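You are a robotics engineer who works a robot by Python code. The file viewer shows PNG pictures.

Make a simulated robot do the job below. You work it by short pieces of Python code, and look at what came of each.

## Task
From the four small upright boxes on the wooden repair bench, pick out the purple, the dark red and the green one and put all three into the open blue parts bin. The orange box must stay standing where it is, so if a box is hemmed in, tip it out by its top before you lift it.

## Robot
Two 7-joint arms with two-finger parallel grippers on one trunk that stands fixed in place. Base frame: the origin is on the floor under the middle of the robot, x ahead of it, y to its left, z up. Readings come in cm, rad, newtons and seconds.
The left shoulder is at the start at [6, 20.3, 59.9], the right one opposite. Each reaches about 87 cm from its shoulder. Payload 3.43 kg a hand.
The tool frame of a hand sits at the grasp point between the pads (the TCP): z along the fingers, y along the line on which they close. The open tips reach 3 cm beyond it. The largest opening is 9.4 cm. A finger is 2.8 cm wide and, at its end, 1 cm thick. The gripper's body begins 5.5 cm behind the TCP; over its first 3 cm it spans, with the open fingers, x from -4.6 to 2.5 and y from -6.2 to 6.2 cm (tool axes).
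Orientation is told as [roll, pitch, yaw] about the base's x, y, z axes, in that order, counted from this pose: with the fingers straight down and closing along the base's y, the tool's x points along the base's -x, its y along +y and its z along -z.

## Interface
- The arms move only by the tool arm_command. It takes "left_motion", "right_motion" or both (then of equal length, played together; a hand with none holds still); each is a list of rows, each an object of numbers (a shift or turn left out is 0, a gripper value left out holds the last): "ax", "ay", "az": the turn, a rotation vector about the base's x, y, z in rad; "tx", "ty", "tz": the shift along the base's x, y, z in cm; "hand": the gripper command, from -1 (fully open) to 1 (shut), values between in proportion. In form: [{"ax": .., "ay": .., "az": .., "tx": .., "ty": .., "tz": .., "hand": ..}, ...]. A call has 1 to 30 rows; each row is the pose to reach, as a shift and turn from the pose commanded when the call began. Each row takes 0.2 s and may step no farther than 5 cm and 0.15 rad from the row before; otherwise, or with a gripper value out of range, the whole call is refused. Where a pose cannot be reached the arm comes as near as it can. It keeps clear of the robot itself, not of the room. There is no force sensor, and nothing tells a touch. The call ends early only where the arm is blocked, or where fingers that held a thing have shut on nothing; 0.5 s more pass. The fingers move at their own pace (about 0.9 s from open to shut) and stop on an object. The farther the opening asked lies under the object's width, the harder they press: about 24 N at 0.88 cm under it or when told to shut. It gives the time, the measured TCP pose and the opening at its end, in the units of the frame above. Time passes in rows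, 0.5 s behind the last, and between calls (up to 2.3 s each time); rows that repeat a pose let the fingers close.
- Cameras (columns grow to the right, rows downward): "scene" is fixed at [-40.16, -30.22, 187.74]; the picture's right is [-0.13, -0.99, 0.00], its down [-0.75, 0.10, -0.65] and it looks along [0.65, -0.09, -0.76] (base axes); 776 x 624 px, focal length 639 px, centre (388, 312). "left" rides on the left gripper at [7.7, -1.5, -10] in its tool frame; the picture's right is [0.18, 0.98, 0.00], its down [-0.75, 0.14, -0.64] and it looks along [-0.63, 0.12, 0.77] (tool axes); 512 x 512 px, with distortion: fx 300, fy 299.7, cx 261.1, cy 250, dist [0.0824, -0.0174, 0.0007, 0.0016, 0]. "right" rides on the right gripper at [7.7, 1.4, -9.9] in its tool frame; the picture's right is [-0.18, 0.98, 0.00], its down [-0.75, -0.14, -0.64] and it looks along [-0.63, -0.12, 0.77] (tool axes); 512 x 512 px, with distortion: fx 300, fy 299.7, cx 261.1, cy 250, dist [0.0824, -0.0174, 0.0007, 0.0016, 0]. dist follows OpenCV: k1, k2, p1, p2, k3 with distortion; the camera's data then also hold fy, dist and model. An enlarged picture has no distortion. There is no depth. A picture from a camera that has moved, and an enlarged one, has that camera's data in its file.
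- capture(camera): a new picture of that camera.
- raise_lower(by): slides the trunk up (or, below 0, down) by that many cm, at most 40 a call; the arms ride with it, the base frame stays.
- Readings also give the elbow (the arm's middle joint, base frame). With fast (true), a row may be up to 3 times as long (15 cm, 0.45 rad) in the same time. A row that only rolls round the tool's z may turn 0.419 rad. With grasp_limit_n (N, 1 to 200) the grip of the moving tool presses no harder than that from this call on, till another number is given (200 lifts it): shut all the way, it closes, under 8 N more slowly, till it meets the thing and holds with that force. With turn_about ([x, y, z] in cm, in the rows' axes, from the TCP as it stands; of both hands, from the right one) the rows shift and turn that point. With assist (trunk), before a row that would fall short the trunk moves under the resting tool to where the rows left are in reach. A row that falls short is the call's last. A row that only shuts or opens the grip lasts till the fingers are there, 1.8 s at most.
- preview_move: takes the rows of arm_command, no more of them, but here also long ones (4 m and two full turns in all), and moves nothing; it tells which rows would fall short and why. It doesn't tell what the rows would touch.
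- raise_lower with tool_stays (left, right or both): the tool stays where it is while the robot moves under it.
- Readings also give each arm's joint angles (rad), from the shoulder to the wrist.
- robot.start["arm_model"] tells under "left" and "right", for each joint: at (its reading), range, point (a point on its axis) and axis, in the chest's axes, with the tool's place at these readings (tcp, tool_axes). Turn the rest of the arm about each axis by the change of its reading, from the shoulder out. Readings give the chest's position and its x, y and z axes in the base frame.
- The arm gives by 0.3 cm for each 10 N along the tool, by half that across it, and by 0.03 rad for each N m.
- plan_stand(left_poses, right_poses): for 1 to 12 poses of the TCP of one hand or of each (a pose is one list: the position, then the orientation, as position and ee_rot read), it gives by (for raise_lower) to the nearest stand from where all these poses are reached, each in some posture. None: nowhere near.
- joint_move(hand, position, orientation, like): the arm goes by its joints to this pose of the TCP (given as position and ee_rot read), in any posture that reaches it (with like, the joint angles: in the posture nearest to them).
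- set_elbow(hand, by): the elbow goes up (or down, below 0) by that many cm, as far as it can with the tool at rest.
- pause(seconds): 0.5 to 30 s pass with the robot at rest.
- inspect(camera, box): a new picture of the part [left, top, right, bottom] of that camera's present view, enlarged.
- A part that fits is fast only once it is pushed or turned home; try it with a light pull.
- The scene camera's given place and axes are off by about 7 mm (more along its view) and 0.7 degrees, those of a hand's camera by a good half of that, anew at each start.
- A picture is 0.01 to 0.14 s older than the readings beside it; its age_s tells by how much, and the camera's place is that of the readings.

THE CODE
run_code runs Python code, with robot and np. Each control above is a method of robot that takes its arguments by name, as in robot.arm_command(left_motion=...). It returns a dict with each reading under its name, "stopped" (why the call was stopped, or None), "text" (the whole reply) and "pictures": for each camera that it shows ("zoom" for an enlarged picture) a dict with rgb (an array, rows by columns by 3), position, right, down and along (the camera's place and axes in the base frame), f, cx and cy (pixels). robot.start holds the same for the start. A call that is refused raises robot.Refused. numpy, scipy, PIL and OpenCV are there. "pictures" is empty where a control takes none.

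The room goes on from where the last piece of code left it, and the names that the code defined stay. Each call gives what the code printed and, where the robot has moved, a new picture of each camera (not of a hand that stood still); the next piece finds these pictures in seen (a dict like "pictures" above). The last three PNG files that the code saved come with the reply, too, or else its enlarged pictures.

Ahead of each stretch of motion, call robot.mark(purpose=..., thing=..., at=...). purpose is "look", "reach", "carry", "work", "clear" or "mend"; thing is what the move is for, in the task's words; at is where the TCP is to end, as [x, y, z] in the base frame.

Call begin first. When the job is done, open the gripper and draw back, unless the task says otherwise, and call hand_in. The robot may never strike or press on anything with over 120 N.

Request:
begin()

```text
The code runs in /workdir/runs/start0.
time_s: 0.0
left_position: [42.41, 20.22, 88.53]
left_ee_rot: [0.0, -0.001, 0.0]
left_width: 9.41
left_joint angles: [-0.609, 0.23, -0.244, 1.018, -0.3, 2.011, 0.255]
left_elbow: [15.9, 26.26, 92.52]
right_position: [15.19, -47.52, 85.68]
right_ee_rot: [0.001, 0.0, 0.0]
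right_width: 9.41
right_joint angles: [1.105, -0.452, 0.108, 1.442, -0.145, 1.848, -1.061]
right_elbow: [1.18, -21.81, 94.01]
trunk travel left (down, up): [-15.4, 9.6]
chest position: [0.06, 0.01, 59.81]
chest axes: [[1.0, 0.0, -0.0012], [0.0, 1.0, 0.0004], [0.0012, -0.0004, 1.0]]
at 0 s; pictures: scene, right, left
```

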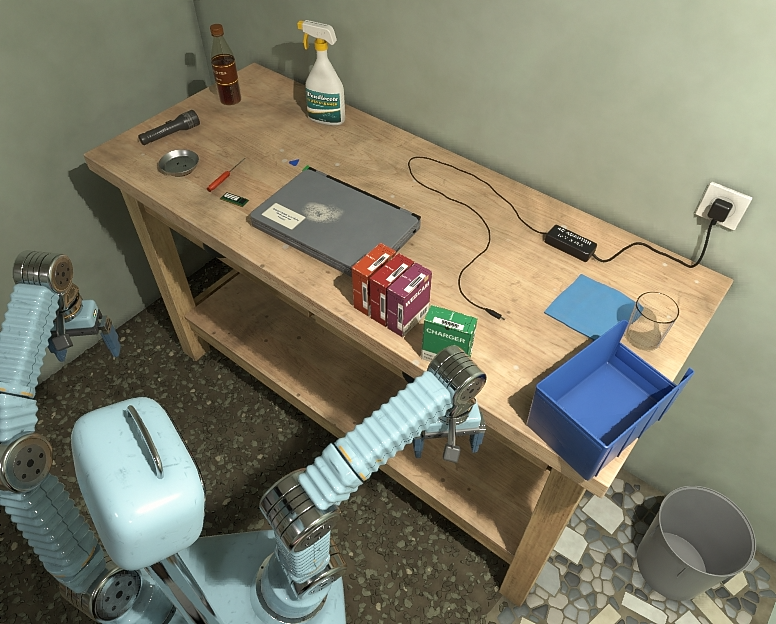

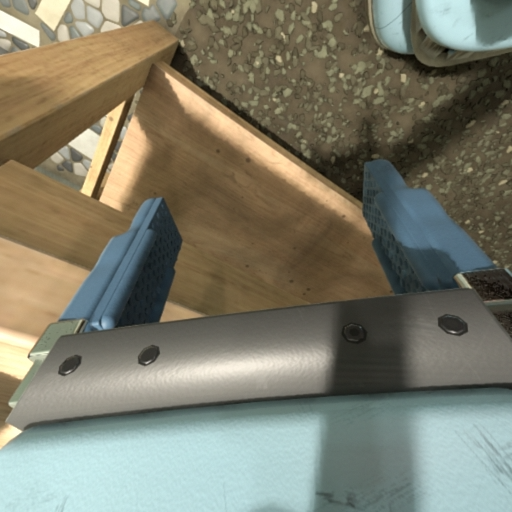

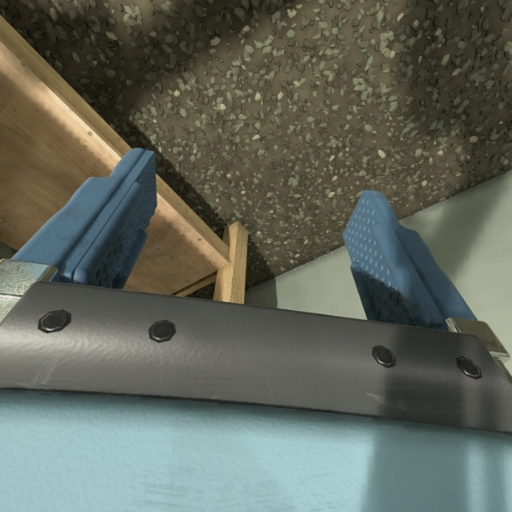

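```python
import json
print(robot.start.keys())
print(robot.start['arm_model'])
for k,v in robot.start['pictures'].items():
    print(k,{a:b for a,b in v.items() if a!='rgb'})
z1=robot.inspect(camera='scene',box=[335,225,495,375])
z2=robot.inspect(camera='scene',box=[510,280,720,500])
print(z1['text'])
print({a:b for a,b in z1['pictures']['zoom'].items() if a!='rgb'}, z1['pictures']['zoom']['rgb'].shape)
```

```text
dict_keys(['stopped', 'text', 'time_s', 'left_position', 'left_ee_rot', 'left_width', 'left_joint angles', 'left_elbow', 'right_position', 'right_ee_rot', 'right_width', 'right_joint angles', 'right_elbow', 'trunk travel left (down, up)', 'chest position', 'chest axes', 'pictures', 'arm_model'])
{'left': {'at': [-0.60982, 0.23038, -0.24522, 1.0184, -0.29967, 2.01027, 0.25412], 'range': [[-2.25147, 2.25147], [-1.46608, 2.05949], [-2.56563, 2.56563], [0.03491, 2.56563], [-2.86234, 2.86234], [-2.00713, 2.00713], [-3.00197, 3.00197]], 'point': [[5.95, 14.75, -15.1], [5.93, 20.31, 0.11], [7.84, 22.48, 9.98], [15.65, 26.11, 32.71], [23.35, 25.22, 40.2], [42.2, 20.33, 49.4], [42.21, 20.32, 42.4]], 'axis': [[-0.0011, 0.3433, 0.9392], [0.5731, 0.7699, -0.2807], [-0.1861, -0.2113, -0.9596], [0.3623, 0.893, -0.2669], [-0.8751, 0.2273, -0.4273], [0.2513, 0.9679, 0.0], [-0.002, 0.0005, 1.0]], 'slides': [False, False, False, False, False, False, False], 'tcp': [42.24, 20.32, 28.9], 'tool_axes': [[-1.0, 0.0, -0.002], [0.0, 1.0, -0.0005], [0.002, -0.0005, -1.0]]}, 'right': {'at': [1.10392, -0.45169, 0.10751, 1.44217, -0.14504, 1.84883, -1.06099], 'range': [[-2.25147, 2.25147], [-1.46608, 2.05949], [-2.56563, 2.56563], [0.03491, 2.56563], [-2.86234, 2.86234], [-2.00713, 2.00713], [-3.00197, 3.00197]], 'point': [[5.95, -14.71, -15.09], [5.93, -20.26, 0.12], [3.89, -19.66, 10.2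], [0.96, -21.38, 34.26], [4.77, -29.28, 40.52], [14.87, -47.36, 46.46], [14.87, -47.36, 39.46]], 'axis': [[0.0011, 0.3425, -0.9395], [0.8928, 0.4228, 0.1552], [-0.1976, 0.0581, 0.9786], [0.8442, 0.5174, 0.1398], [0.4688, -0.8392, 0.2756], [0.8729, 0.4879, 0.0009], [0.0014, -0.0006, -1.0]], 'slides': [False, False, False, False, False, False, False], 'tcp': [14.89, -47.37, 25.96], 'tool_axes': [[-1.0, 0.0002, -0.0014], [0.0002, 1.0, -0.0006], [0.0014, -0.0006, -1.0]]}}
scene {'position': array([-40.16, -30.22, 187.74]), 'right': array([-0.1307, -0.9914,  0.    ]), 'down': array([-0.7526,  0.0992, -0.651 ]), 'along': array([ 0.6454, -0.0851, -0.7591]), 'f': 638.6, 'cx': 388.0, 'cy': 312.0, 'age_s': 0.115}
right {'position': array([  7.37, -45.98,  95.64]), 'right': array([1.844e-01, 9.829e-01, 9.000e-04]), 'down': array([ 0.7539, -0.1419,  0.6415]), 'along': array([ 0.6305, -0.1176, -0.7672]), 'f': 300.0, 'cx': 261.1, 'cy': 250.0, 'fy': 299.7, 'dist': array([ 0.0824, -0.0174,  0.0007,  0.0016,  0.    ]), 'model': 'radial', 'age_s': 0.109}
left {'position': array([34.76, 18.77, 98.57]), 'right': array([-0.1826,  0.9832, -0.    ]), 'down': array([0.7545, 0.1401, 0.6412]), 'along': array([ 0.6304,  0.1171, -0.7673]), 'f': 300.0, 'cx': 261.1, 'cy': 250.0, 'fy': 299.7, 'dist': array([ 0.0824, -0.0174,  0.0007,  0.0016,  0.    ]), 'model': 'radial', 'age_s': 0.097}
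4.16 times; it has an f, cx and cy of its own
{'position': array([-40.16, -30.22, 187.74]), 'right': array([-0.1307, -0.9914,  0.    ]), 'down': array([-0.7526,  0.0992, -0.651 ]), 'along': array([ 0.6454, -0.0851, -0.7591]), 'f': 2656.7, 'cx': 275.7, 'cy': 361.9, 'age_s': 0.115} (624, 776, 3)
at 0 s; pictures: 002_zoom.png, 003_zoom.png
```

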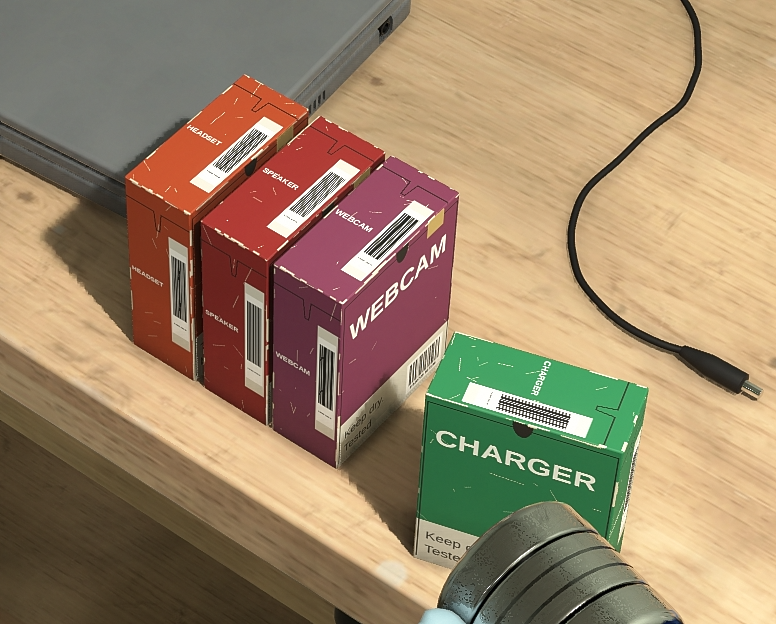

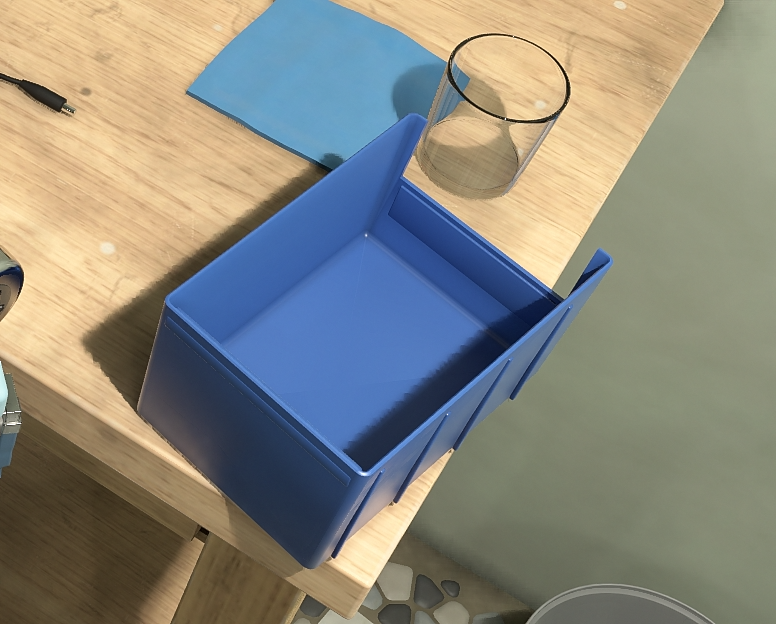

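```python
from PIL import Image
import cv2
S0=robot.start['pictures']['scene']; R0=robot.start['pictures']['right']; L0=robot.start['pictures']['left']
Z1=z1['pictures']['zoom']; Z2=z2['pictures']['zoom']
def ray(c,u,v):
    if 'dist' in c and c.get('dist') is not None:
        K=np.array([[c['f'],0,c['cx']],[0,c.get('fy',c['f']),c['cy']],[0,0,1]])
        p=cv2.undistortPointsIter(np.array([[[u,v]]],float),K,np.array(c['dist'],float),None,None,(3,100,1e-9))[0,0]
        x,y=p
    else:
        x=(u-c['cx'])/c['f']; y=(v-c['cy'])/c['f']
    d=np.array(c['along'])+x*np.array(c['right'])+y*np.array(c['down'])
    return np.array(c['position'],float), d/np.linalg.norm(d)
def atz(c,u,v,z):
    o,d=ray(c,u,v); return o+d*(z-o[2])/d[2]
def proj(c,P):
    P=np.atleast_2d(P)-np.array(c['position'])
    x=P@np.array(c['right']); y=P@np.array(c['down']); z=P@np.array(c['along'])
    x=x/z;y=y/z
    if 'dist' in c and c.get('dist') is not None:
        k1,k2,p1,p2,k3=c['dist']; r2=x*x+y*y
        s=1+k1*r2+k2*r2**2+k3*r2**3
        x,y=x*s+2*p1*x*y+p2*(r2+2*x*x), y*s+p1*(r2+2*y*y)+2*p2*x*y
    return np.stack([c['cx']+c['f']*x,c['cy']+c.get('fy',c['f'])*y],1)
z3=robot.inspect(camera='scene',box=[400,380,660,620]); Z3=z3['pictures']['zoom']
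z4=robot.inspect(camera='right',box=[0,0,300,400]); Z4=z4['pictures']['zoom']
z5=robot.inspect(camera='scene',box=[60,130,300,380]); Z5=z5['pictures']['zoom']
for Z in (Z3,Z4,Z5): print({a:b for a,b in Z.items() if a!='rgb'},Z['rgb'].shape)
```

```text
{'position': array([-40.16, -30.22, 187.74]), 'right': array([-0.1307, -0.9914,  0.    ]), 'down': array([-0.7526,  0.0992, -0.651 ]), 'along': array([ 0.6454, -0.0851, -0.7591]), 'f': 1660.4, 'cx': 18.8, 'cy': -176.8, 'age_s': 0.115} (624, 776, 3)
{'position': array([  7.37, -45.98,  95.64]), 'right': array([1.844e-01, 9.829e-01, 9.000e-04]), 'down': array([ 0.7539, -0.1419,  0.6415]), 'along': array([ 0.6305, -0.1176, -0.7672]), 'f': 397.4, 'cx': 332.9, 'cy': 317.1, 'age_s': 0.109} (512, 512, 3)
{'position': array([-40.16, -30.22, 187.74]), 'right': array([-0.1307, -0.9914,  0.    ]), 'down': array([-0.7526,  0.0992, -0.651 ]), 'along': array([ 0.6454, -0.0851, -0.7591]), 'f': 1594.0, 'cx': 907.2, 'cy': 454.3, 'age_s': 0.115} (624, 776, 3)
at 0 s; pictures: 004_zoom.png, 005_zoom.png, 006_zoom.png
```

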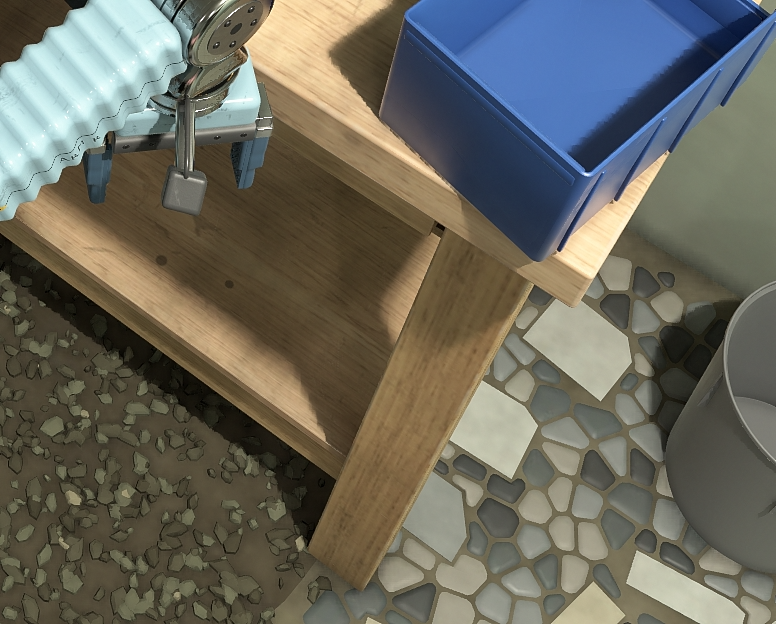

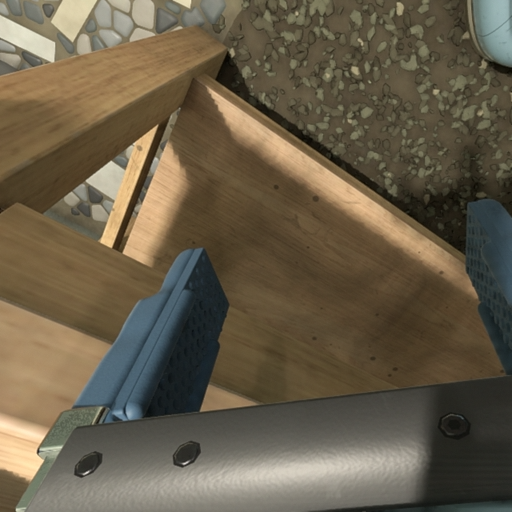

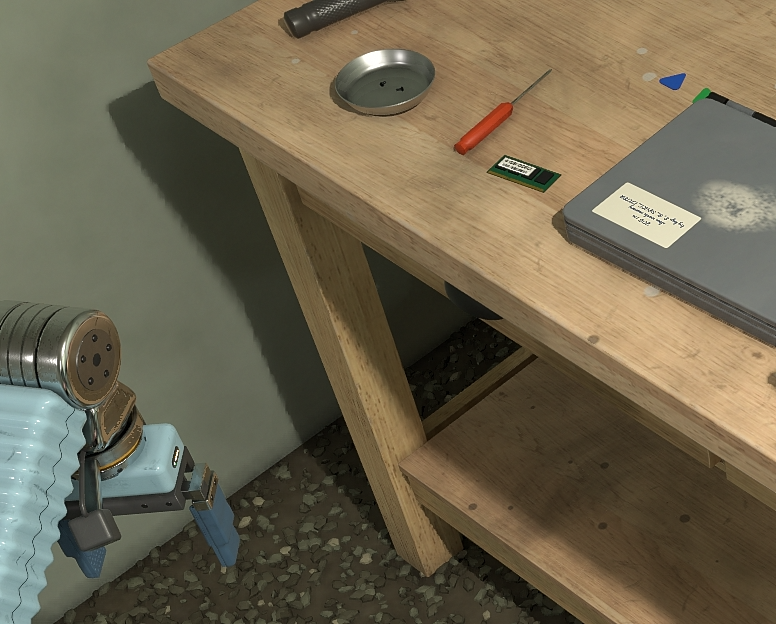

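```python
def plane(c,p,q):
    o,a=ray(c,*p);_,b=ray(c,*q);n=np.cross(a,b);return o,n/np.linalg.norm(n)
def hit(c,u,v,pl):
    o,d=ray(c,u,v);return o+d*((pl[0]-o)@pl[1])/(d@pl[1])
def tri(obs):
    A=np.zeros((3,3));b=np.zeros(3)
    rs=[ray(c,u,v) for c,u,v in obs]
    for o,d in rs:
        M=np.eye(3)-np.outer(d,d);A+=M;b+=M@o
    P=np.linalg.solve(A,b)
    return P,[round(float(np.linalg.norm(np.cross(P-o,d))),2) for o,d in rs]
np.set_printoptions(precision=2,suppress=True)
lo=plane(Z4,(0,300),(110,344)); hi=plane(Z4,(0,412),(50,427))
print(hit(Z3,272,115,lo),hit(Z3,572,307,lo))
print(hit(Z3,588,285,hi),hit(Z5,148,62,hi))
print(tri([(Z3,307,549),(Z4,228,49)]))
print(tri([(Z3,161,260),(Z4,316,198)]))
print(atz(Z3,307,549,0),atz(Z3,362,590,0))
for z in (75,80,85,90):
    print(z,atz(Z3,588,285,z),atz(Z5,148,62,z),atz(S0,733,282,z),atz(S0,254,63,z))
def save(c,name,box=None,s=3):
    im=Image.fromarray(c['rgb'])
    if box: im=im.crop(box)
    im.resize((im.width*s,im.height*s),Image.LANCZOS).save(name)
save(Z4,'a.png',(0,250,260,512),3)
save(Z3,'b.png',(230,0,650,330),2)
```

```text
[ 19.07 -56.5   82.84] [  2.   -72.81  83.19]
[  1.29 -72.31  88.15] [114.72  32.69  83.86]
(array([ 13.37, -69.1 ,  -2.54]), [0.1, 0.1])
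(array([ 35.79, -54.81,  26.3 ]), [0.46, 0.46])
[ 12.68 -68.68   0.  ] [  7.82 -73.48   0.  ]
75 [  6.76 -77.87  75.  ] [127.92  38.05  75.  ] [  54.26 -127.     75.  ] [175.45 -11.42  75.  ]
80 [  4.68 -75.76  80.  ] [120.47  35.03  80.  ] [  50.07 -122.7    80.  ] [165.88 -12.26  80.  ]
85 [  2.6  -73.64  85.  ] [113.02  32.    85.  ] [  45.89 -118.41   85.  ] [156.32 -13.09  85.  ]
90 [  0.52 -71.53  90.  ] [105.56  28.97  90.  ] [  41.7  -114.12   90.  ] [146.76 -13.92  90.  ]
at 0 s; pictures: a.png, b.png
```

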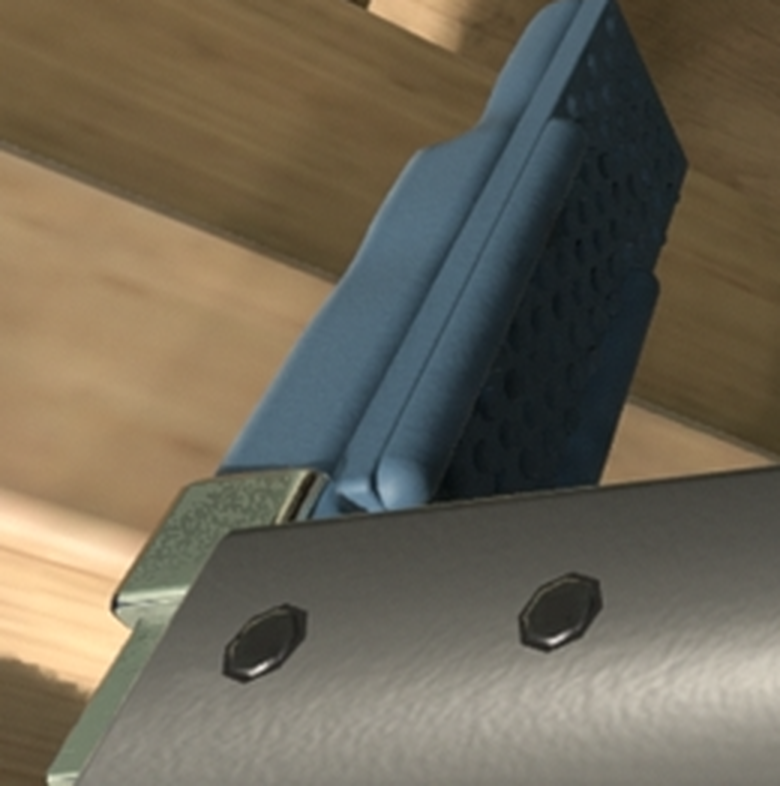

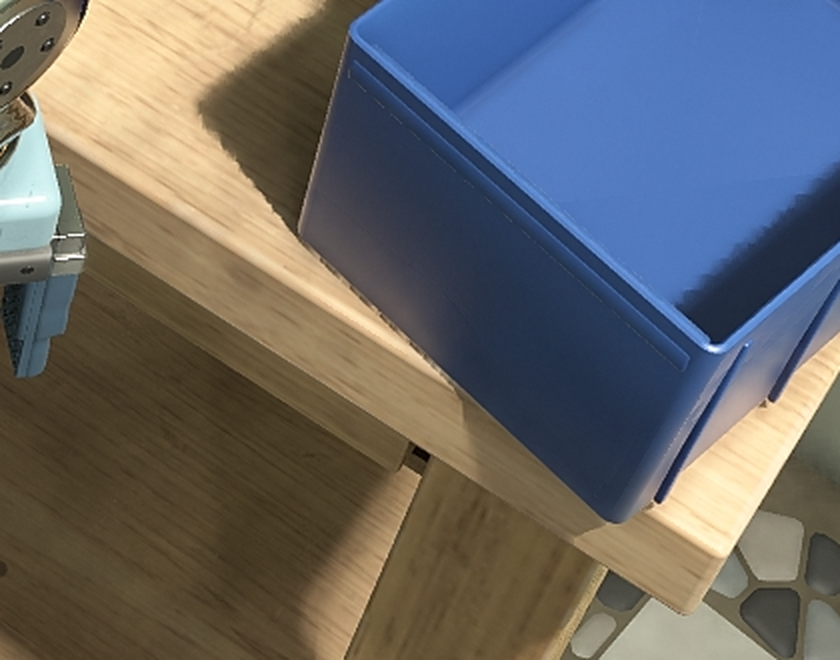

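```python
from scipy.optimize import least_squares
from scipy.spatial.transform import Rotation as Rot
ZT=88.0
# box params: cx,cy,yaw(of long axis),L,W,H ; corner key (su,sv,top)
def corner(p,k,zt=None):
    zt=ZT if zt is None else zt
    u=np.array([np.cos(p[2]),np.sin(p[2]),0]);v=np.array([-u[1],u[0],0])
    return np.array([p[0],p[1],zt])+u*k[0]*p[3]/2+v*k[1]*p[4]/2+np.array([0,0,p[5]*k[2]])
obsS={'orange':{(-1,1,1):(126,178),(-1,-1,1):(194,216),(1,-1,1):(308,110),(1,1,1):(245,74),(-1,1,0):(134,343),(-1,-1,0):(196,381)},
'red':{(-1,1,1):(201,222),(-1,-1,1):(268,260),(1,-1,1):(385,154),(1,1,1):(321,116),(-1,1,0):(203,386),(-1,-1,0):(268,426)},
'purple':{(-1,1,1):(274,263),(-1,-1,1):(342,303),(1,-1,1):(459,194),(1,1,1):(392,155),(-1,1,0):(274,429),(-1,-1,0):(338,469)},
'green':{(1,1,1):(426,393),(-1,1,1):(621,451),(-1,-1,1):(648,388),(1,-1,1):(455,333),(1,1,0):(415,556)}}
B={}
for n,o in obsS.items():
    f=lambda p:np.concatenate([proj(Z1,corner(p,k))[0]-np.array(uv) for k,uv in o.items()])
    r=least_squares(f,[40,-45,-0.8 if n!='green' else 1.1,11,4.5,12]);B[n]=r.x
    print(n,r.x,np.degrees(r.x[2]),np.abs(r.fun).max())
ob={(-1,1,1):(163,299),(-1,-1,1):(364,478),(1,-1,1):(613,257),(1,1,1):(414,111),(-1,1,0):(136,412),(-1,-1,0):(313,572)}
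f=lambda p:np.concatenate([proj(Z2,corner(p,k))[0]-np.array(uv) for k,uv in ob.items()])
r=least_squares(f,[20,-80,-0.8,25,17,12]);B['bin']=r.x
print(r.x,np.degrees(r.x[2]),r.fun)
print('floor corner',atz(Z2,367,235,88.3),[corner(B['bin'],k) for k in ob])
print('glass',atz(Z2,468,160,88))
# finger tips check
for P in ([15.19,-47.52+5.2,82.68],[15.19,-47.52-5.2,82.68]): print(proj(Z3,P))
for P in ([42.41,20.22+5.2,85.53],[42.41,20.22-5.2,85.53]): print(proj(Z5,P))
```

```text
orange [ 48.46 -39.19  -0.79   8.85   3.97  11.69] -45.46338713051557 2.279791524222219
red [ 45.13 -42.32  -0.81   8.82   3.95  11.73] -46.51796586410462 2.275035523105487
purple [ 42.   -45.28  -0.81   8.74   3.91  11.86] -46.496358231728365 0.6538219985233411
green [ 31.5  -51.04   1.06   8.78   3.76  11.81] 60.922636150278464 1.0625861272834527
[ 15.13 -75.81  -1.02  23.02  14.42  11.9 ] -58.609791090667734 [ 2.8   3.26  0.87 -2.29 -0.17 -0.27  0.29  0.47 -3.55 -3.63 -0.57  2.42]
floor corner [ 26.12 -81.49  88.3 ] [array([ 15.29, -62.23,  99.9 ]), array([  2.98, -69.74,  99.9 ]), array([ 14.97, -89.39,  99.9 ]), array([ 27.28, -81.88,  99.9 ]), array([ 15.29, -62.23,  88.  ]), array([  2.98, -69.74,  88.  ])]
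glass [ 31.65 -90.97  88.  ]
[[ 86.66 187.16]]
[[231.99 169.82]]
[[ 73.79 579.6 ]]
[[208.97 565.78]]
at 0 s; pictures: none, as the robot has not moved
```

```python
AM=robot.start['arm_model']['right']
q0=np.array(AM['at']);PT=np.array(AM['point']);AX=np.array(AM['axis']);AX/=np.linalg.norm(AX,axis=1)[:,None]
RNG=np.array(AM['range']);TCP0=np.array(AM['tcp']);RT0=np.array(AM['tool_axes']).T
def fk(q,cz=69.4):
    R=np.eye(3);t=np.array([0.06,0.01,cz]);pts=[]
    for i in range(7):
        pts.append(R@PT[i]+t)
        Ri=Rot.from_rotvec(AX[i]*(q[i]-q0[i])).as_matrix()
        t=t+R@(PT[i]-Ri@PT[i]);R=R@Ri
    return R@TCP0+t,R@RT0,np.array(pts)
RB=np.diag([-1.,1,-1])
def R_of(rpy): return Rot.from_euler('xyz',rpy).as_matrix()@RB
def rpy_of(R): return Rot.from_matrix(R@RB.T).as_euler('xyz')
K=np.array([0,0,1.])
def hv(a): a=np.radians(a);return np.array([np.cos(a),np.sin(a),0])
def Rlean(head,phi,top=True):
    r=hv(head);p=np.radians(phi);z=np.sin(p)*r-np.cos(p)*K;x=np.cos(p)*r+np.sin(p)*K
    if not top:x=-x
    return np.stack([x,np.cross(z,x),z],1)
def ik(P,R,qs,cz=69.4,w=0.02):
    def f(q):
        p,r,_=fk(q,cz);return np.concatenate([p-P,20*Rot.from_matrix(r@R.T).as_rotvec(),w*(q-qs)])
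    r=least_squares(f,np.clip(qs,RNG[:,0]+1e-3,RNG[:,1]-1e-3),bounds=(RNG[:,0],RNG[:,1]),max_nfev=60)
    return r.x,np.linalg.norm(r.fun[:6])
for e in (0.035,0.2,0.3,0.5,0.7,0.9):
    q=q0.copy();q[3]=e;_,_,p=fk(q);print(e,np.linalg.norm(p[5]-p[1]))
bc=np.array([15.1,-75.3,0]);bs=hv(-58.6)
for top in (True,False):
  for name,P,h,phi in [('purple',[41.7,-45.4,99],44,40),('red',[45,-42.4,99],44,40),('green',[31,-50,99],-29,40),('far',bc+1.3*bs+99.3*K,-58.6,40),('entry',bc-11.5*bs+112*K,-58.6,55)]:
    R=Rlean(h,phi,top)
    for j7 in (-2,2):
        qs=q0.copy();qs[6]=j7
        q,e=ik(np.array(P),R,qs);_,_,p=fk(q)
        print(top,name,q,round(e,2),'elbow',p[3],'reach',round(np.linalg.norm(p[5]-p[1]),1))
z=robot.inspect(camera='scene',box=[400,360,510,470])
z=robot.inspect(camera='scene',box=[25,265,135,375])
```

```text
0.035 66.12839425247374
0.2 66.40955877645753
0.3 66.36044268548942
0.5 65.76592929369403
0.7 64.51537337800279
0.9 62.62133390483467
True purple [-1.98 -1.02 -0.44  1.37 -1.25  2.01 -3.  ] 8.46 elbow [ 18.26 -50.55  80.58] reach 55.8
True purple [0.87 0.09 0.36 0.91 0.35 1.78 1.91] 0.0 elbow [ 11.12 -35.76  99.93] reach 62.5
True red [-2.09 -1.02 -0.5   1.35 -1.32  2.01 -3.  ] 7.74 elbow [ 21.12 -49.    81.17] reach 56.2
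True red [0.78 0.12 0.42 0.92 0.27 1.71 2.01] 0.0 elbow [ 12.26 -35.67  99.76] reach 62.4
True green [-0.02 -0.46 -0.19  1.53 -0.57  1.27 -3.  ] 0.0 elbow [ -6.14 -32.16  99.56] reach 52.6
True green [ 1.22 -0.5   0.3   1.53  0.24  1.17  2.67] 0.0 elbow [  2.32 -19.04 103.82] reach 52.6
True far [-1.03 -0.67 -0.7   0.86 -1.57  1.71 -3.  ] 0.81 elbow [ -1.92 -46.56  90.41] reach 63.1
True far [ 1.37  0.07 -0.1   0.76  0.27  1.33  2.7 ] 0.0 elbow [  6.75 -37.41  99.46] reach 64.0
True entry [-0.67 -0.6  -0.18  0.91 -1.57  1.78 -3.  ] 0.14 elbow [ -6.54 -40.8   94.26] reach 62.5
True entry [ 1.13 -0.29 -0.37  0.89  0.34  1.32  2.64] 0.0 elbow [  2.   -26.87 103.16] reach 62.7
False purple [ 0.84  0.09  0.32  0.91  0.35  1.78 -1.24] 0.0 elbow [ 11.16 -35.69  99.96] reach 62.5
False purple [ 2.25 -0.69  0.59  1.9   1.25  1.84  3.  ] 25.95 elbow [ 19.82 -16.91 100.97] reach 44.3
False red [ 0.74  0.12  0.37  0.92  0.28  1.71 -1.14] 0.0 elbow [ 12.31 -35.55  99.81] reach 62.4
False red [ 2.25 -0.73  0.67  1.95  1.37  1.81  3.  ] 26.85 elbow [ 20.77 -15.87 100.41] reach 43.1
False green [ 1.5  -0.55  0.38  1.53  0.46  1.23 -0.64] 0.0 elbow [  6.27 -16.69 103.85] reach 52.6
False green [ 0.29 -0.44 -0.07  1.53 -0.38  1.21  0.  ] 0.0 elbow [ -5.13 -28.53 101.13] reach 52.6
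False far [ 1.35  0.07 -0.13  0.76  0.28  1.33 -0.44] 0.0 elbow [  6.79 -37.4   99.47] reach 64.0
False far [ 1.46  0.07  0.    0.76  0.25  1.33 -0.43] 0.0 elbow [  6.6  -37.41  99.46] reach 64.0
False entry [ 1.3  -0.27 -0.32  0.89  0.46  1.34 -0.55] 0.0 elbow [  3.31 -26.88 103.29] reach 62.7
False entry [ 0.28 -0.43 -0.46  0.89 -0.45  1.34 -0.14] 0.0 elbow [ -5.38 -29.96 100.63] reach 62.7
at 0 s; pictures: 007_zoom.png, 008_zoom.png
```

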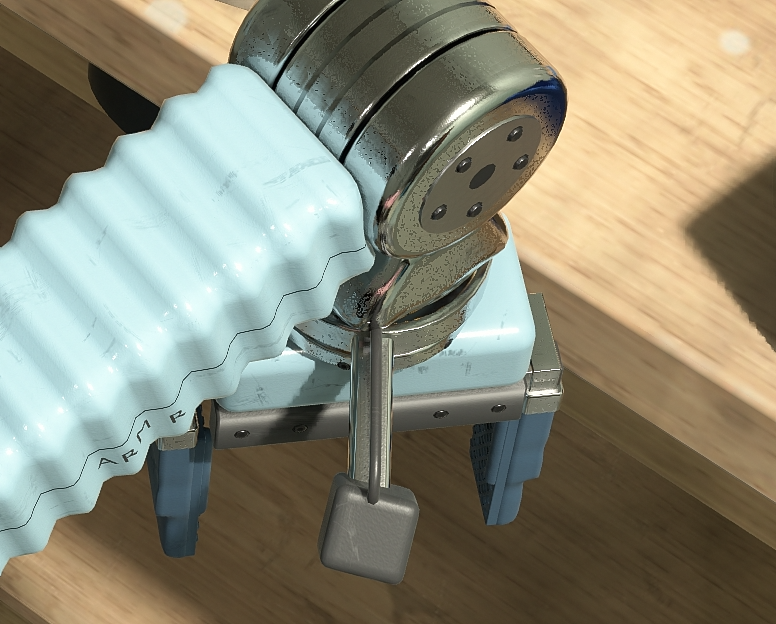

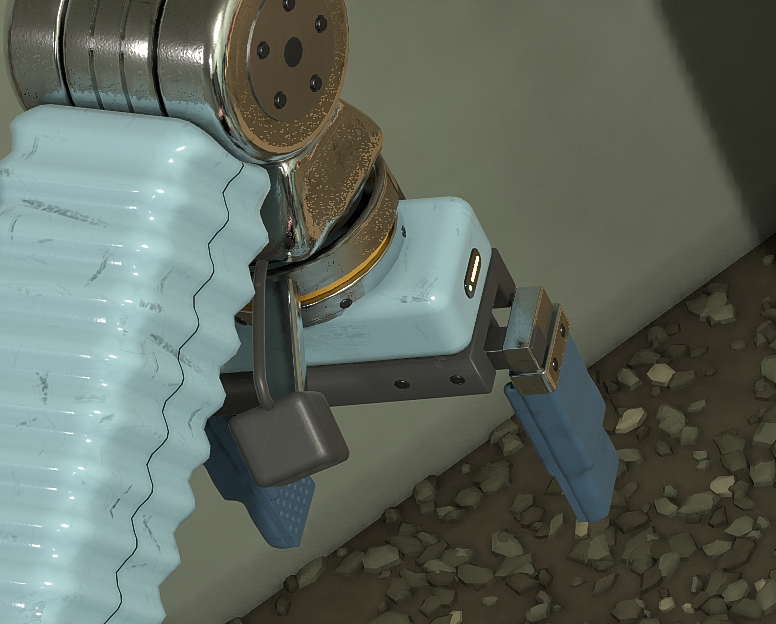

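```python
Z8=z['pictures']['zoom']
Z7=robot.inspect(camera='scene',box=[400,360,510,470])['pictures']['zoom']
def adj(c,d):
    # d: shift (3) and turn (3) in the camera's own axes
    A=np.stack([c['right'],c['down'],c['along']],1)
    A2=A@Rot.from_rotvec(d[3:]).as_matrix()
    o={k:v for k,v in c.items()};o['position']=np.array(c['position'])+A@d[:3]
    o['right'],o['down'],o['along']=A2.T
    return o
tips=[(Z7,[15.19-.8,-47.52+5.15,82.7],(179,555)),(Z7,[15.19-.8,-47.52-5.15,82.7],(499,523)),
      (Z8,[42.41-.8,20.22+5.15,85.55],(284,547)),(Z8,[42.41-.8,20.22-5.15,85.55],(594,520))]
names=['orange','red','purple','green']
def res(x):
    ds=x[:6];dr=x[6:12];zt=x[12];out=[ds[:3]/[.5,.5,.8],ds[3:]/.009,dr[:3]/.25,dr[3:]/.005]
    for Z,P,uv in tips: out.append((proj(adj(Z,ds),P)[0]-uv)/6)
    for i,n in enumerate(names):
        p=x[13+6*i:19+6*i]
        for k,uv in obsS[n].items(): out.append((proj(adj(Z1,ds),corner(p,k,zt))[0]-uv)/1.5)
    hi=plane(adj(Z4,dr),(0,419),(45,433))
    out.append([(hit(adj(Z3,ds),262,68,hi)[2]-(zt-.15))/.2])
    P,e=tri([(adj(Z3,ds),307,549),(adj(Z4,dr),228,49)]);out.append([P[2]/1.5])
    return np.concatenate(out)
x=np.concatenate([np.zeros(12),[88]]+[B[n] for n in names])
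r=least_squares(res,x);X=r.x
print(X[:6]*[1,1,1,57,57,57],X[6:12]*[1,1,1,57,57,57],X[12],r.fun[12:20],r.fun[-2:])
ZT=X[12]
for i,n in enumerate(names): B[n]=X[13+6*i:19+6*i];print(n,B[n],np.degrees(B[n][2]))
f=lambda p:np.concatenate([proj(adj(Z2,X[:6]),corner(p,k))[0]-np.array(uv) for k,uv in ob.items()])
B['bin']=least_squares(f,B['bin']).x;print(B['bin'],np.degrees(B['bin'][2]))
za=robot.inspect(camera='right',box=[20,170,230,380])['pictures']['zoom']
zb=robot.inspect(camera='right',box=[302,140,512,350])['pictures']['zoom']
```

```text
[-0.16 -0.17 -0.67  0.09 -0.48 -0.91] [ 0.01  0.03  0.03 -0.09  0.04  0.  ] 87.65577034853662 [ 0.67 -0.27 -0.21 -0.27  0.33  0.08 -1.01  0.24] [0.   0.24]
orange [ 49.41 -37.9   -0.77   8.96   4.    11.8 ] -44.237488488210296
red [ 46.11 -41.13  -0.79   8.93   3.99  11.84] -45.29656229740601
purple [ 43.01 -44.17  -0.79   8.85   3.95  11.97] -45.27705459307773
green [ 32.51 -50.18   1.08   8.87   3.81  11.92] 62.07695155056016
[ 16.46 -75.59  -1.    23.38  14.6   11.98] -57.51461943851884
at 0 s; pictures: 009_zoom.png, 010_zoom.png, 011_zoom.png
```

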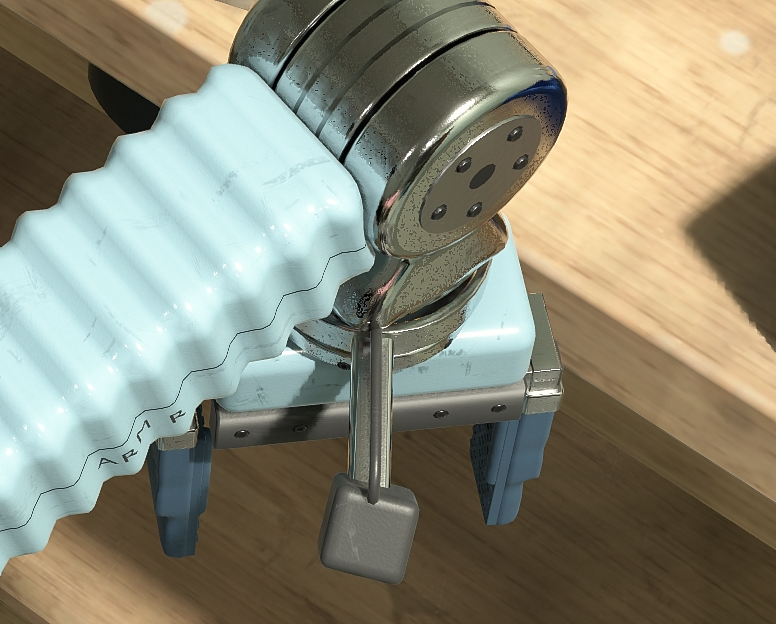

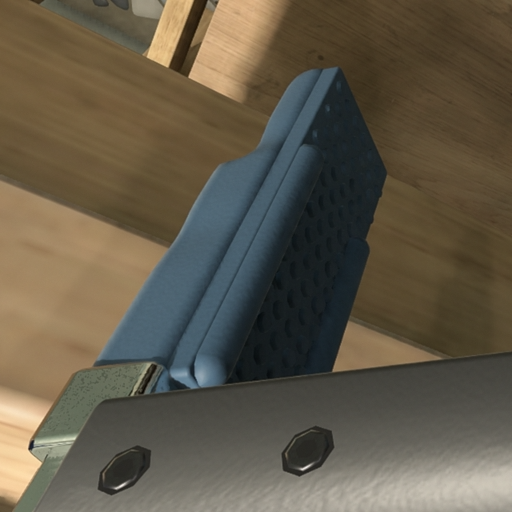

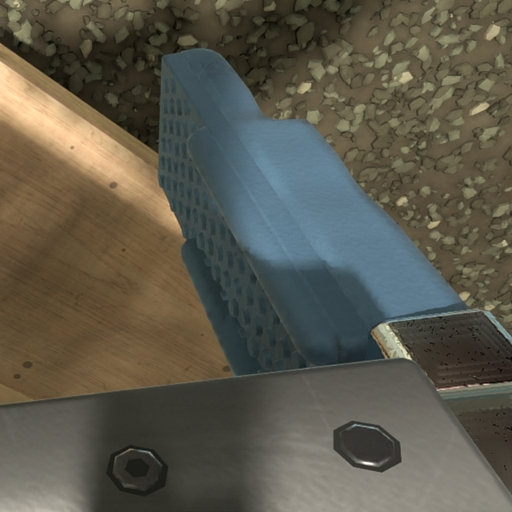

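```python
P0=np.array(robot.start['right_position']);Rr0=R_of(robot.start['right_ee_rot'])
def intool(c,P,R):
    o=dict(c);o['position']=R.T@(np.array(c['position'])-P)
    for k in ('right','down','along'):o[k]=R.T@np.array(c[k])
    return o
ta=intool(za,P0,Rr0);tb=intool(zb,P0,Rr0);print(ta['position'],ta['along'])
def mirror(c):
    o=dict(c)
    for k in ('position','right','down','along'):o[k]=np.array(c[k])*[1,-1,1]
    return o
pairs={'tip+':((339,67),(162,55)),'tip-':((387,174),(160,183)),'bolt in':((308,451),(137,469)),'bolt out':((124,470),(367,446)),'rail+':((317,149),(193,133)),'rail-':((367,240),(183,242))}
for n,(a,b) in pairs.items():
    print(n,tri([(mirror(ta),*a),(tb,*b)]), hit(ta,*a,(np.array([0,-4.7,0]),np.array([0,1,0]))),hit(tb,*b,(np.array([0,4.7,0]),np.array([0,1,0]))))
```

```text
[ 7.82  1.55 -9.96] [-0.63 -0.12  0.77]
tip+ (array([0.17, 5.66, 5.37]), [0.0, 0.0]) [ 1.19 -4.7   3.33] [1.95 4.7  1.79]
tip- (array([-3.22,  5.72,  5.46]), [0.05, 0.05]) [-1.63 -4.7   3.32] [-0.54  4.7   1.65]
bolt in (array([ 1.39,  2.58, -5.68]), [0.0, 0.0]) [-1.92 -4.7  -3.5 ] [-11.83   4.7    3.1 ]
bolt out (array([ 1.42,  4.69, -5.71]), [0.01, 0.01]) [ 1.41 -4.7  -5.7 ] [ 1.39  4.7  -5.7 ]
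rail+ (array([-0.15,  5.53,  2.53]), [0.02, 0.02]) [ 0.77 -4.7   1.06] [ 1.52  4.7  -0.07]
rail- (array([-2.85,  5.48,  2.57]), [0.01, 0.01]) [-1.68 -4.7   1.17] [-0.73  4.7   0.09]
at 0 s; pictures: none, as the robot has not moved
```

```python
from scipy.interpolate import CubicSpline, PchipInterpolator
from scipy.spatial.transform import RotationSpline
def grid(x0,x1,y0,y1,z0,z1,s=0.7):
    g=np.stack(np.meshgrid(*[np.linspace(a,b,max(2,int(np.ceil(abs(b-a)/s))+1)) for a,b in((x0,x1),(y0,y1),(z0,z1))],indexing='ij'),-1)
    m=np.ones(g.shape[:3],bool);m[1:-1,1:-1,1:-1]=False
    return g[m]
def handpts(w=9.4):
    f=[grid(-1.4,1.4,s*w/2,s*(w/2+1),0.5,3,.35) for s in(1,-1)]+[grid(-1.4,1.4,s*w/2,s*(w/2+1.5),-5.5,0.5,.35) for s in(1,-1)]
    b=[grid(-4.6,2.5,-6.2,6.2,-8.5,-5.5),grid(-4.6,4.6,-6.2,6.2,-13,-8.5,1.2),grid(-4.6,4.6,-4.6,4.6,-25,-13,1.5),grid(6.2,10.3,-.5,3.5,-12.8,-8.7,1.2)]
    return np.vstack(f),np.vstack(b)
def sdbox(Pw,p,z0=None):
    z0=ZT if z0 is None else z0
    u=np.array([np.cos(p[2]),np.sin(p[2]),0]);v=np.array([-u[1],u[0],0])
    d=Pw-np.array([p[0],p[1],z0+p[5]/2]);q=np.abs(np.stack([d@u,d@v,d[:,2]],1))-np.array(p[3:6])/2
    return (np.linalg.norm(np.maximum(q,0),axis=1)+np.minimum(q.max(1),0)).min()
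def binwalls(p,t=.45):
    u=np.array([np.cos(p[2]),np.sin(p[2])]);v=np.array([-u[1],u[0]]);c=p[:2]
    return {'wN':np.r_[c-u*(p[3]-t)/2,p[2],t,p[4],p[5]],'wL':np.r_[c+v*(p[4]-t)/2,p[2],p[3],t,p[5]],'wR':np.r_[c-v*(p[4]-t)/2,p[2],p[3],t,p[5]]}
def obstacles(skip=()):
    o={n:B[n] for n in names if n not in skip};o.update(binwalls(B['bin']))
    c=np.array([2.2,-71.6])+hv(44.6)[:2]*75+hv(-45.4)[:2]*31
    return o,np.r_[c,np.radians(44.6),150,62,12]
def path(wps,vs=3.0,vr=0.125,ease=True):
    P=np.array([w[0] for w in wps],float);Rs=Rot.from_matrix([w[1] for w in wps])
    d=np.hypot(np.linalg.norm(np.diff(P,axis=0),axis=1)/vs,(Rs[1:]*Rs[:-1].inv()).magnitude()/vr)
    t=np.r_[0,np.cumsum(d)];sp=PchipInterpolator(t,P);rs=RotationSpline(t,Rs)
    tt=np.linspace(0,t[-1],600);pp=sp(tt);rr=rs(tt)
    s=np.r_[0,np.cumsum(np.maximum(np.linalg.norm(np.diff(pp,axis=0),axis=1)/vs,(rr[1:]*rr[:-1].inv()).magnitude()/vr))]
    n=1
    while True:
        w=np.ones(n)
        if ease:
            i=np.arange(n);w=np.minimum(1,np.minimum((i+1)/2.5,(n-i)/3))
        if w.sum()>=s[-1]:break
        n+=1
    tk=np.interp(np.cumsum(w)/w.sum()*s[-1],s,tt)
    return [(sp(k),rs(k).as_matrix()) for k in tk]
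def rows(ps,start,hand=None):
    out=[]
    for i,(P,R) in enumerate(ps):
        t=P-start[0];a=Rot.from_matrix(R@start[1].T).as_rotvec()
        r=dict(zip(('tx','ty','tz','ax','ay','az'),[float(v) for v in np.r_[t,a]]))
        if hand is not None:r['hand']=float(hand)
        out.append(r)
    return out
def check(ps,q,w=9.4,skip=(),load=None,cz=69.4):
    f,b=handpts(w);o,tab=obstacles(skip);q=np.array(q,float)
    for i,(P,R) in enumerate(ps):
        q,e=ik(P,R,q,cz);_,_,p=fk(q,cz)
        def near(pts):
            W=pts@R.T+P;d={n:sdbox(W,v) for n,v in o.items()};d['bench']=sdbox(W,tab,ZT-12);n=min(d,key=d.get);return f'{n} {d[n]:.2f}'
        print(i,P,'err %.2f reach %.1f'%(e,np.linalg.norm(p[5]-p[1])),q[3:],'| fing',near(f),'| body',near(b),('| load '+near(load)) if load is not None else '')
def rot(ax,deg): return Rot.from_rotvec(np.array(ax)*np.radians(deg)).as_matrix()
PHI=38
p=B['purple'];hd=np.degrees(p[2]);dv=hv(hd);rv=hv(hd+90)
Rg=Rlean(hd+90,PHI);print('tilt test',rot(rv,-15)@K@dv)
pre=(np.array([p[0],p[1],105.6])-2.0*rv-0.8*dv,rot(rv,-14)@Rg)
st=(P0+9.6*K,Rr0)
mid1=(np.array([22.,-48.,103.5]),rot(rv,-10)@Rlean(130,8))
mid2=(np.array([32.,-47.,106.3]),rot(rv,-14)@Rlean(82,24))
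ps=path([st,mid1,mid2,pre],vr=.14)
check(ps,q0)
```

```text
tilt test -0.2588190451025207
0 [ 15.51 -47.59  95.94] err 0.00 reach 55.1 [ 1.4  -0.14  1.87 -1.  ] | fing bench 6.02 | body wL 8.16 
1 [ 16.2  -47.71  97.23] err 0.00 reach 56.3 [ 1.34 -0.13  1.9  -0.89] | fing bench 7.12 | body wL 8.33 
2 [ 17.13 -47.83  98.74] err 0.00 reach 57.7 [ 1.25 -0.11  1.94 -0.75] | fing wL 7.64 | body wL 8.82 
3 [ 18.13 -47.91 100.13] err 0.00 reach 59.1 [ 1.17 -0.11  1.98 -0.6 ] | fing wL 7.69 | body wL 9.54 
4 [ 19.22 -47.96 101.36] err 0.14 reach 60.1 [ 1.1  -0.    2.01 -0.55] | fing wL 8.00 | body green 9.55 
5 [ 20.37 -47.99 102.42] err 0.76 reach 60.7 [ 1.06 -0.    2.01 -0.39] | fing green 7.19 | body green 9.53 
6 [ 21.59 -48.   103.27] err 1.39 reach 61.1 [ 1.02 -0.    2.01 -0.21] | fing green 5.49 | body green 9.77 
7 [ 22.88 -47.98 103.94] err 2.06 reach 61.5 [ 0.99 -0.    2.01 -0.03] | fing green 4.02 | body green 10.18 
8 [ 24.3  -47.9  104.56] err 2.80 reach 61.9 [ 0.97 -0.    2.01  0.16] | fing green 3.03 | body green 10.68 
9 [ 25.81 -47.77 105.13] err 3.50 reach 62.2 [ 0.94 -0.    2.01  0.37] | fing green 3.01 | body green 10.97 
10 [ 27.39 -47.6  105.62] err 4.03 reach 62.6 [ 0.91 -0.    2.01  0.59] | fing green 3.49 | body green 11.08 
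11 [ 29.02 -47.4  106.  ] err 4.29 reach 63.0 [ 0.87 -0.    2.01  0.81] | fing green 3.96 | body green 10.99 
12 [ 30.66 -47.18 106.23] err 4.21 reach 63.4 [ 0.82 -0.    2.01  1.02] | fing green 4.29 | body green 10.67 
13 [ 32.29 -46.96 106.3 ] err 3.76 reach 63.9 [ 0.77 -0.    2.01  1.22] | fing green 4.25 | body green 10.13 
14 [ 33.96 -46.68 106.29] err 3.02 reach 64.4 [ 0.71 -0.    2.01  1.4 ] | fing green 3.28 | body green 9.47 
15 [ 35.68 -46.34 106.24] err 2.07 reach 65.0 [ 0.64 -0.    2.01  1.57] | fing green 2.50 | body green 8.75 
16 [ 37.44 -45.93 106.13] err 1.00 reach 65.5 [ 0.56 -0.    2.01  1.71] | fing green 2.87 | body green 7.95 
17 [ 39.22 -45.48 105.93] err 0.00 reach 65.8 [ 0.5  -0.04  1.98  1.86] | fing purple 2.76 | body green 7.06 
18 [ 40.42 -45.17 105.72] err 0.00 reach 65.0 [0.63 0.08 1.85 1.9 ] | fing purple 1.86 | body green 6.42 
19 [ 41.03 -45.01 105.6 ] err 0.00 reach 64.6 [0.69 0.12 1.8  1.92] | fing purple 1.70 | body green 6.10
at 0 s; pictures: none, as the robot has not moved
```

```python
def Rsw(xhead,leanhead,lean):
    # fingers down with tool x at xhead, then swung so the fingers point toward leanhead
    return rot(hv(leanhead-90),lean)@Rlean(xhead,0)
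print(pre[1][:,2],np.degrees(np.arctan2(pre[1][1,2],pre[1][0,2])),np.degrees(np.arccos(-pre[1][2,2])))
mid1=(np.array([21.,-48.,103.5]),Rsw(130,-45,20))
mid2=(np.array([30.5,-47.5,106.3]),Rsw(84,-8,29))
ps=path([st,mid1,mid2,pre],vr=.14)
check(ps,q0)
```

```text
[ 0.57  0.3  -0.76] 27.518020417099965 40.12827247044117
0 [ 15.42 -47.58  95.92] err 0.00 reach 54.9 [ 1.41 -0.13  1.85 -1.01] | fing bench 6.06 | body wL 8.23 
1 [ 15.94 -47.68  97.16] err 0.00 reach 55.7 [ 1.37 -0.1   1.85 -0.92] | fing bench 7.24 | body wL 8.52 
2 [ 16.66 -47.78  98.6 ] err 0.00 reach 56.5 [ 1.33 -0.06  1.84 -0.8 ] | fing wL 7.66 | body wN 9.21 
3 [ 17.46 -47.87  99.94] err 0.00 reach 57.1 [ 1.29 -0.03  1.82 -0.67] | fing wL 7.68 | body wL 10.12 
4 [ 18.35 -47.93 101.15] err 0.00 reach 57.7 [ 1.26 -0.01  1.8  -0.54] | fing wL 7.86 | body wL 11.12 
5 [ 19.33 -47.97 102.21] err 0.00 reach 58.1 [ 1.23  0.02  1.78 -0.41] | fing green 7.61 | body green 11.25 
6 [ 20.38 -48.   103.09] err 0.00 reach 58.6 [ 1.2   0.05  1.76 -0.28] | fing green 6.02 | body green 11.59 
7 [ 21.49 -48.   103.77] err 0.00 reach 59.0 [ 1.18  0.09  1.75 -0.14] | fing green 4.82 | body green 12.09 
8 [ 22.72 -47.97 104.39] err 0.00 reach 59.5 [1.14 0.14 1.75 0.01] | fing green 4.24 | body green 12.53 
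9 [ 24.07 -47.92 104.97] err 0.00 reach 60.1 [1.1  0.19 1.76 0.15] | fing green 4.39 | body green 12.85 
10 [ 25.5  -47.85 105.47] err 0.00 reach 60.6 [1.06 0.24 1.77 0.3 ] | fing green 4.59 | body green 13.09 
11 [ 27.   -47.76 105.87] err 0.00 reach 61.2 [1.02 0.29 1.78 0.46] | fing green 5.08 | body green 12.78 
12 [ 28.55 -47.65 106.16] err 0.00 reach 61.7 [0.98 0.33 1.79 0.61] | fing green 4.82 | body green 12.13 
13 [ 30.16 -47.53 106.3 ] err 0.00 reach 62.2 [0.94 0.36 1.8  0.78] | fing green 3.79 | body green 11.21 
14 [ 31.82 -47.35 106.3 ] err 0.00 reach 62.7 [0.89 0.37 1.82 0.95] | fing green 2.78 | body green 10.18 
15 [ 33.56 -47.05 106.28] err 0.00 reach 63.3 [0.83 0.35 1.83 1.15] | fing green 1.97 | body green 9.25 
16 [ 35.35 -46.64 106.22] err 0.00 reach 63.9 [0.77 0.24 1.84 1.37] | fing green 1.47 | body green 8.38 
17 [ 37.19 -46.15 106.1 ] err 0.00 reach 64.4 [0.71 0.06 1.85 1.63] | fing green 2.23 | body green 7.58 
18 [ 39.09 -45.6  105.9 ] err 0.00 reach 64.7 [ 0.68 -0.02  1.84  1.83] | fing purple 2.49 | body green 6.82 
19 [ 40.37 -45.21 105.71] err 0.00 reach 64.7 [ 0.68 -0.02  1.81  1.93] | fing purple 1.75 | body green 6.33 
20 [ 41.03 -45.01 105.6 ] err 0.00 reach 64.6 [ 0.69 -0.01  1.79  1.98] | fing purple 1.70 | body green 6.10
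at 0 s; pictures: none, as the robot has not moved
```

```python
robot.mark(purpose='reach',thing='purple box',at=[42.2,-45.0,99.0])
o=robot.raise_lower(by=9.5)
print(o['text'])
last=o
cmd=(np.array(o['right_position']),R_of(o['right_ee_rot']))
mid2=(np.array([31.,-47.4,107.0]),Rsw(82,-8,29))
ps=path([cmd,mid1,mid2],vr=.135)
print(robot.preview_move(right_motion=rows(ps,cmd))['text'])
```

```text
time_s: 1.7
left_position: [42.49, 20.22, 97.89]
left_ee_rot: [0.0, 0.001, 0.0]
left_width: 9.41
left_joint angles: [-0.611, 0.23, -0.248, 1.021, -0.298, 2.009, 0.255]
left_elbow: [15.8, 26.34, 102.08]
right_position: [14.97, -47.43, 95.05]
right_ee_rot: [0.001, 0.0, 0.0]
right_width: 9.41
right_joint angles: [1.105, -0.452, 0.108, 1.443, -0.145, 1.85, -1.059]
right_elbow: [1.08, -21.13, 103.68]
trunk travel left (down, up): [-24.9, 0.1]
chest position: [-0.01, -0.06, 69.15]
chest axes: [[1.0, 0.0, -0.0012], [0.0, 1.0, 0.0004], [0.0012, -0.0004, 1.0]]
every row is in reach
at 2 s; pictures: scene, right, left
```

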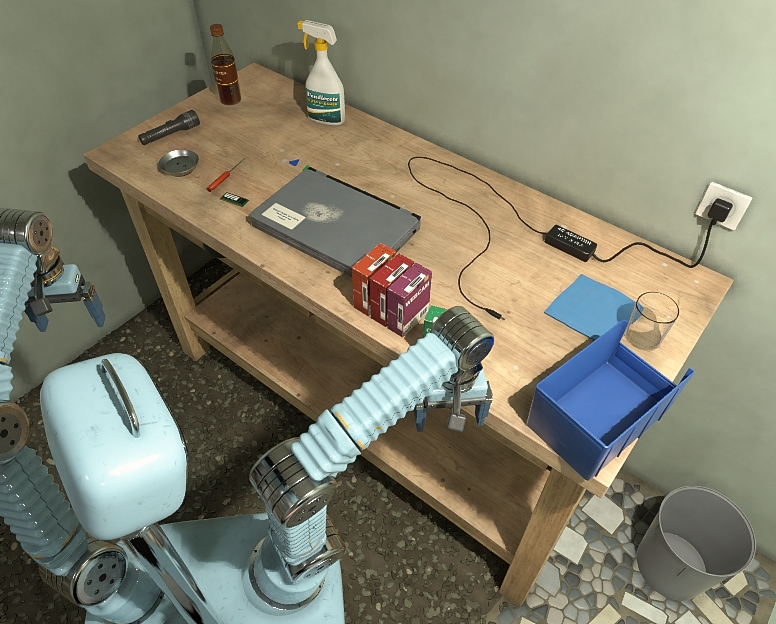

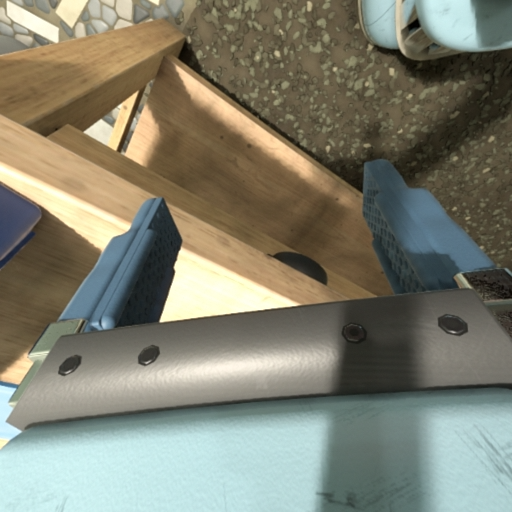

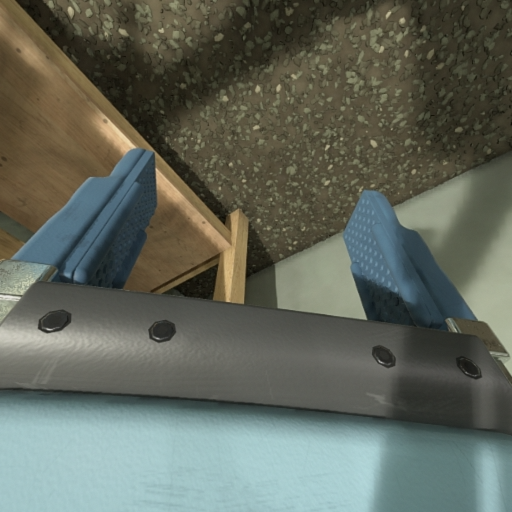

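```python
views=[]
def keep(o,tag):
    c=robot.capture(camera='right')['pictures']['right']
    views.append(dict(tag=tag,c=c,P=np.array(o['right_position']),R=R_of(o['right_ee_rot'])))
    return c
keep(last,'raised')
def go(ps,tag,hand=None,**kw):
    global cmd,last
    o=robot.arm_command(right_motion=rows(ps,cmd,hand),**kw)
    last=o
    print(tag,'stopped',o['stopped'],'pos',o['right_position'],'want',ps[-1][0],'rot err',np.degrees(Rot.from_matrix(R_of(o['right_ee_rot'])@ps[-1][1].T).as_rotvec()),'w',o['right_width'],'q',o['right_joint angles'],'elbow',o['right_elbow'],'chest',o['chest position'])
    if o['stopped']: print(o['text']);cmd=(np.array(o['right_position']),R_of(o['right_ee_rot']))
    else: cmd=ps[-1]
    keep(o,tag);return o
o=go(ps,'over green')
save(views[-1]['c'],'a.png',(0,0,512,340),2)
```

```text
over green stopped None pos [31.06, -47.29, 107.2] want [ 31.  -47.4 107. ] rot err [-0.09  0.19  0.14] w 9.41 q [1.639, -0.255, 0.675, 0.834, 0.337, 1.848, 0.892] elbow [8.76, -26.41, 103.42] chest [0.06, -0.07, 69.37]
at 6 s; pictures: scene, right, a.png
```

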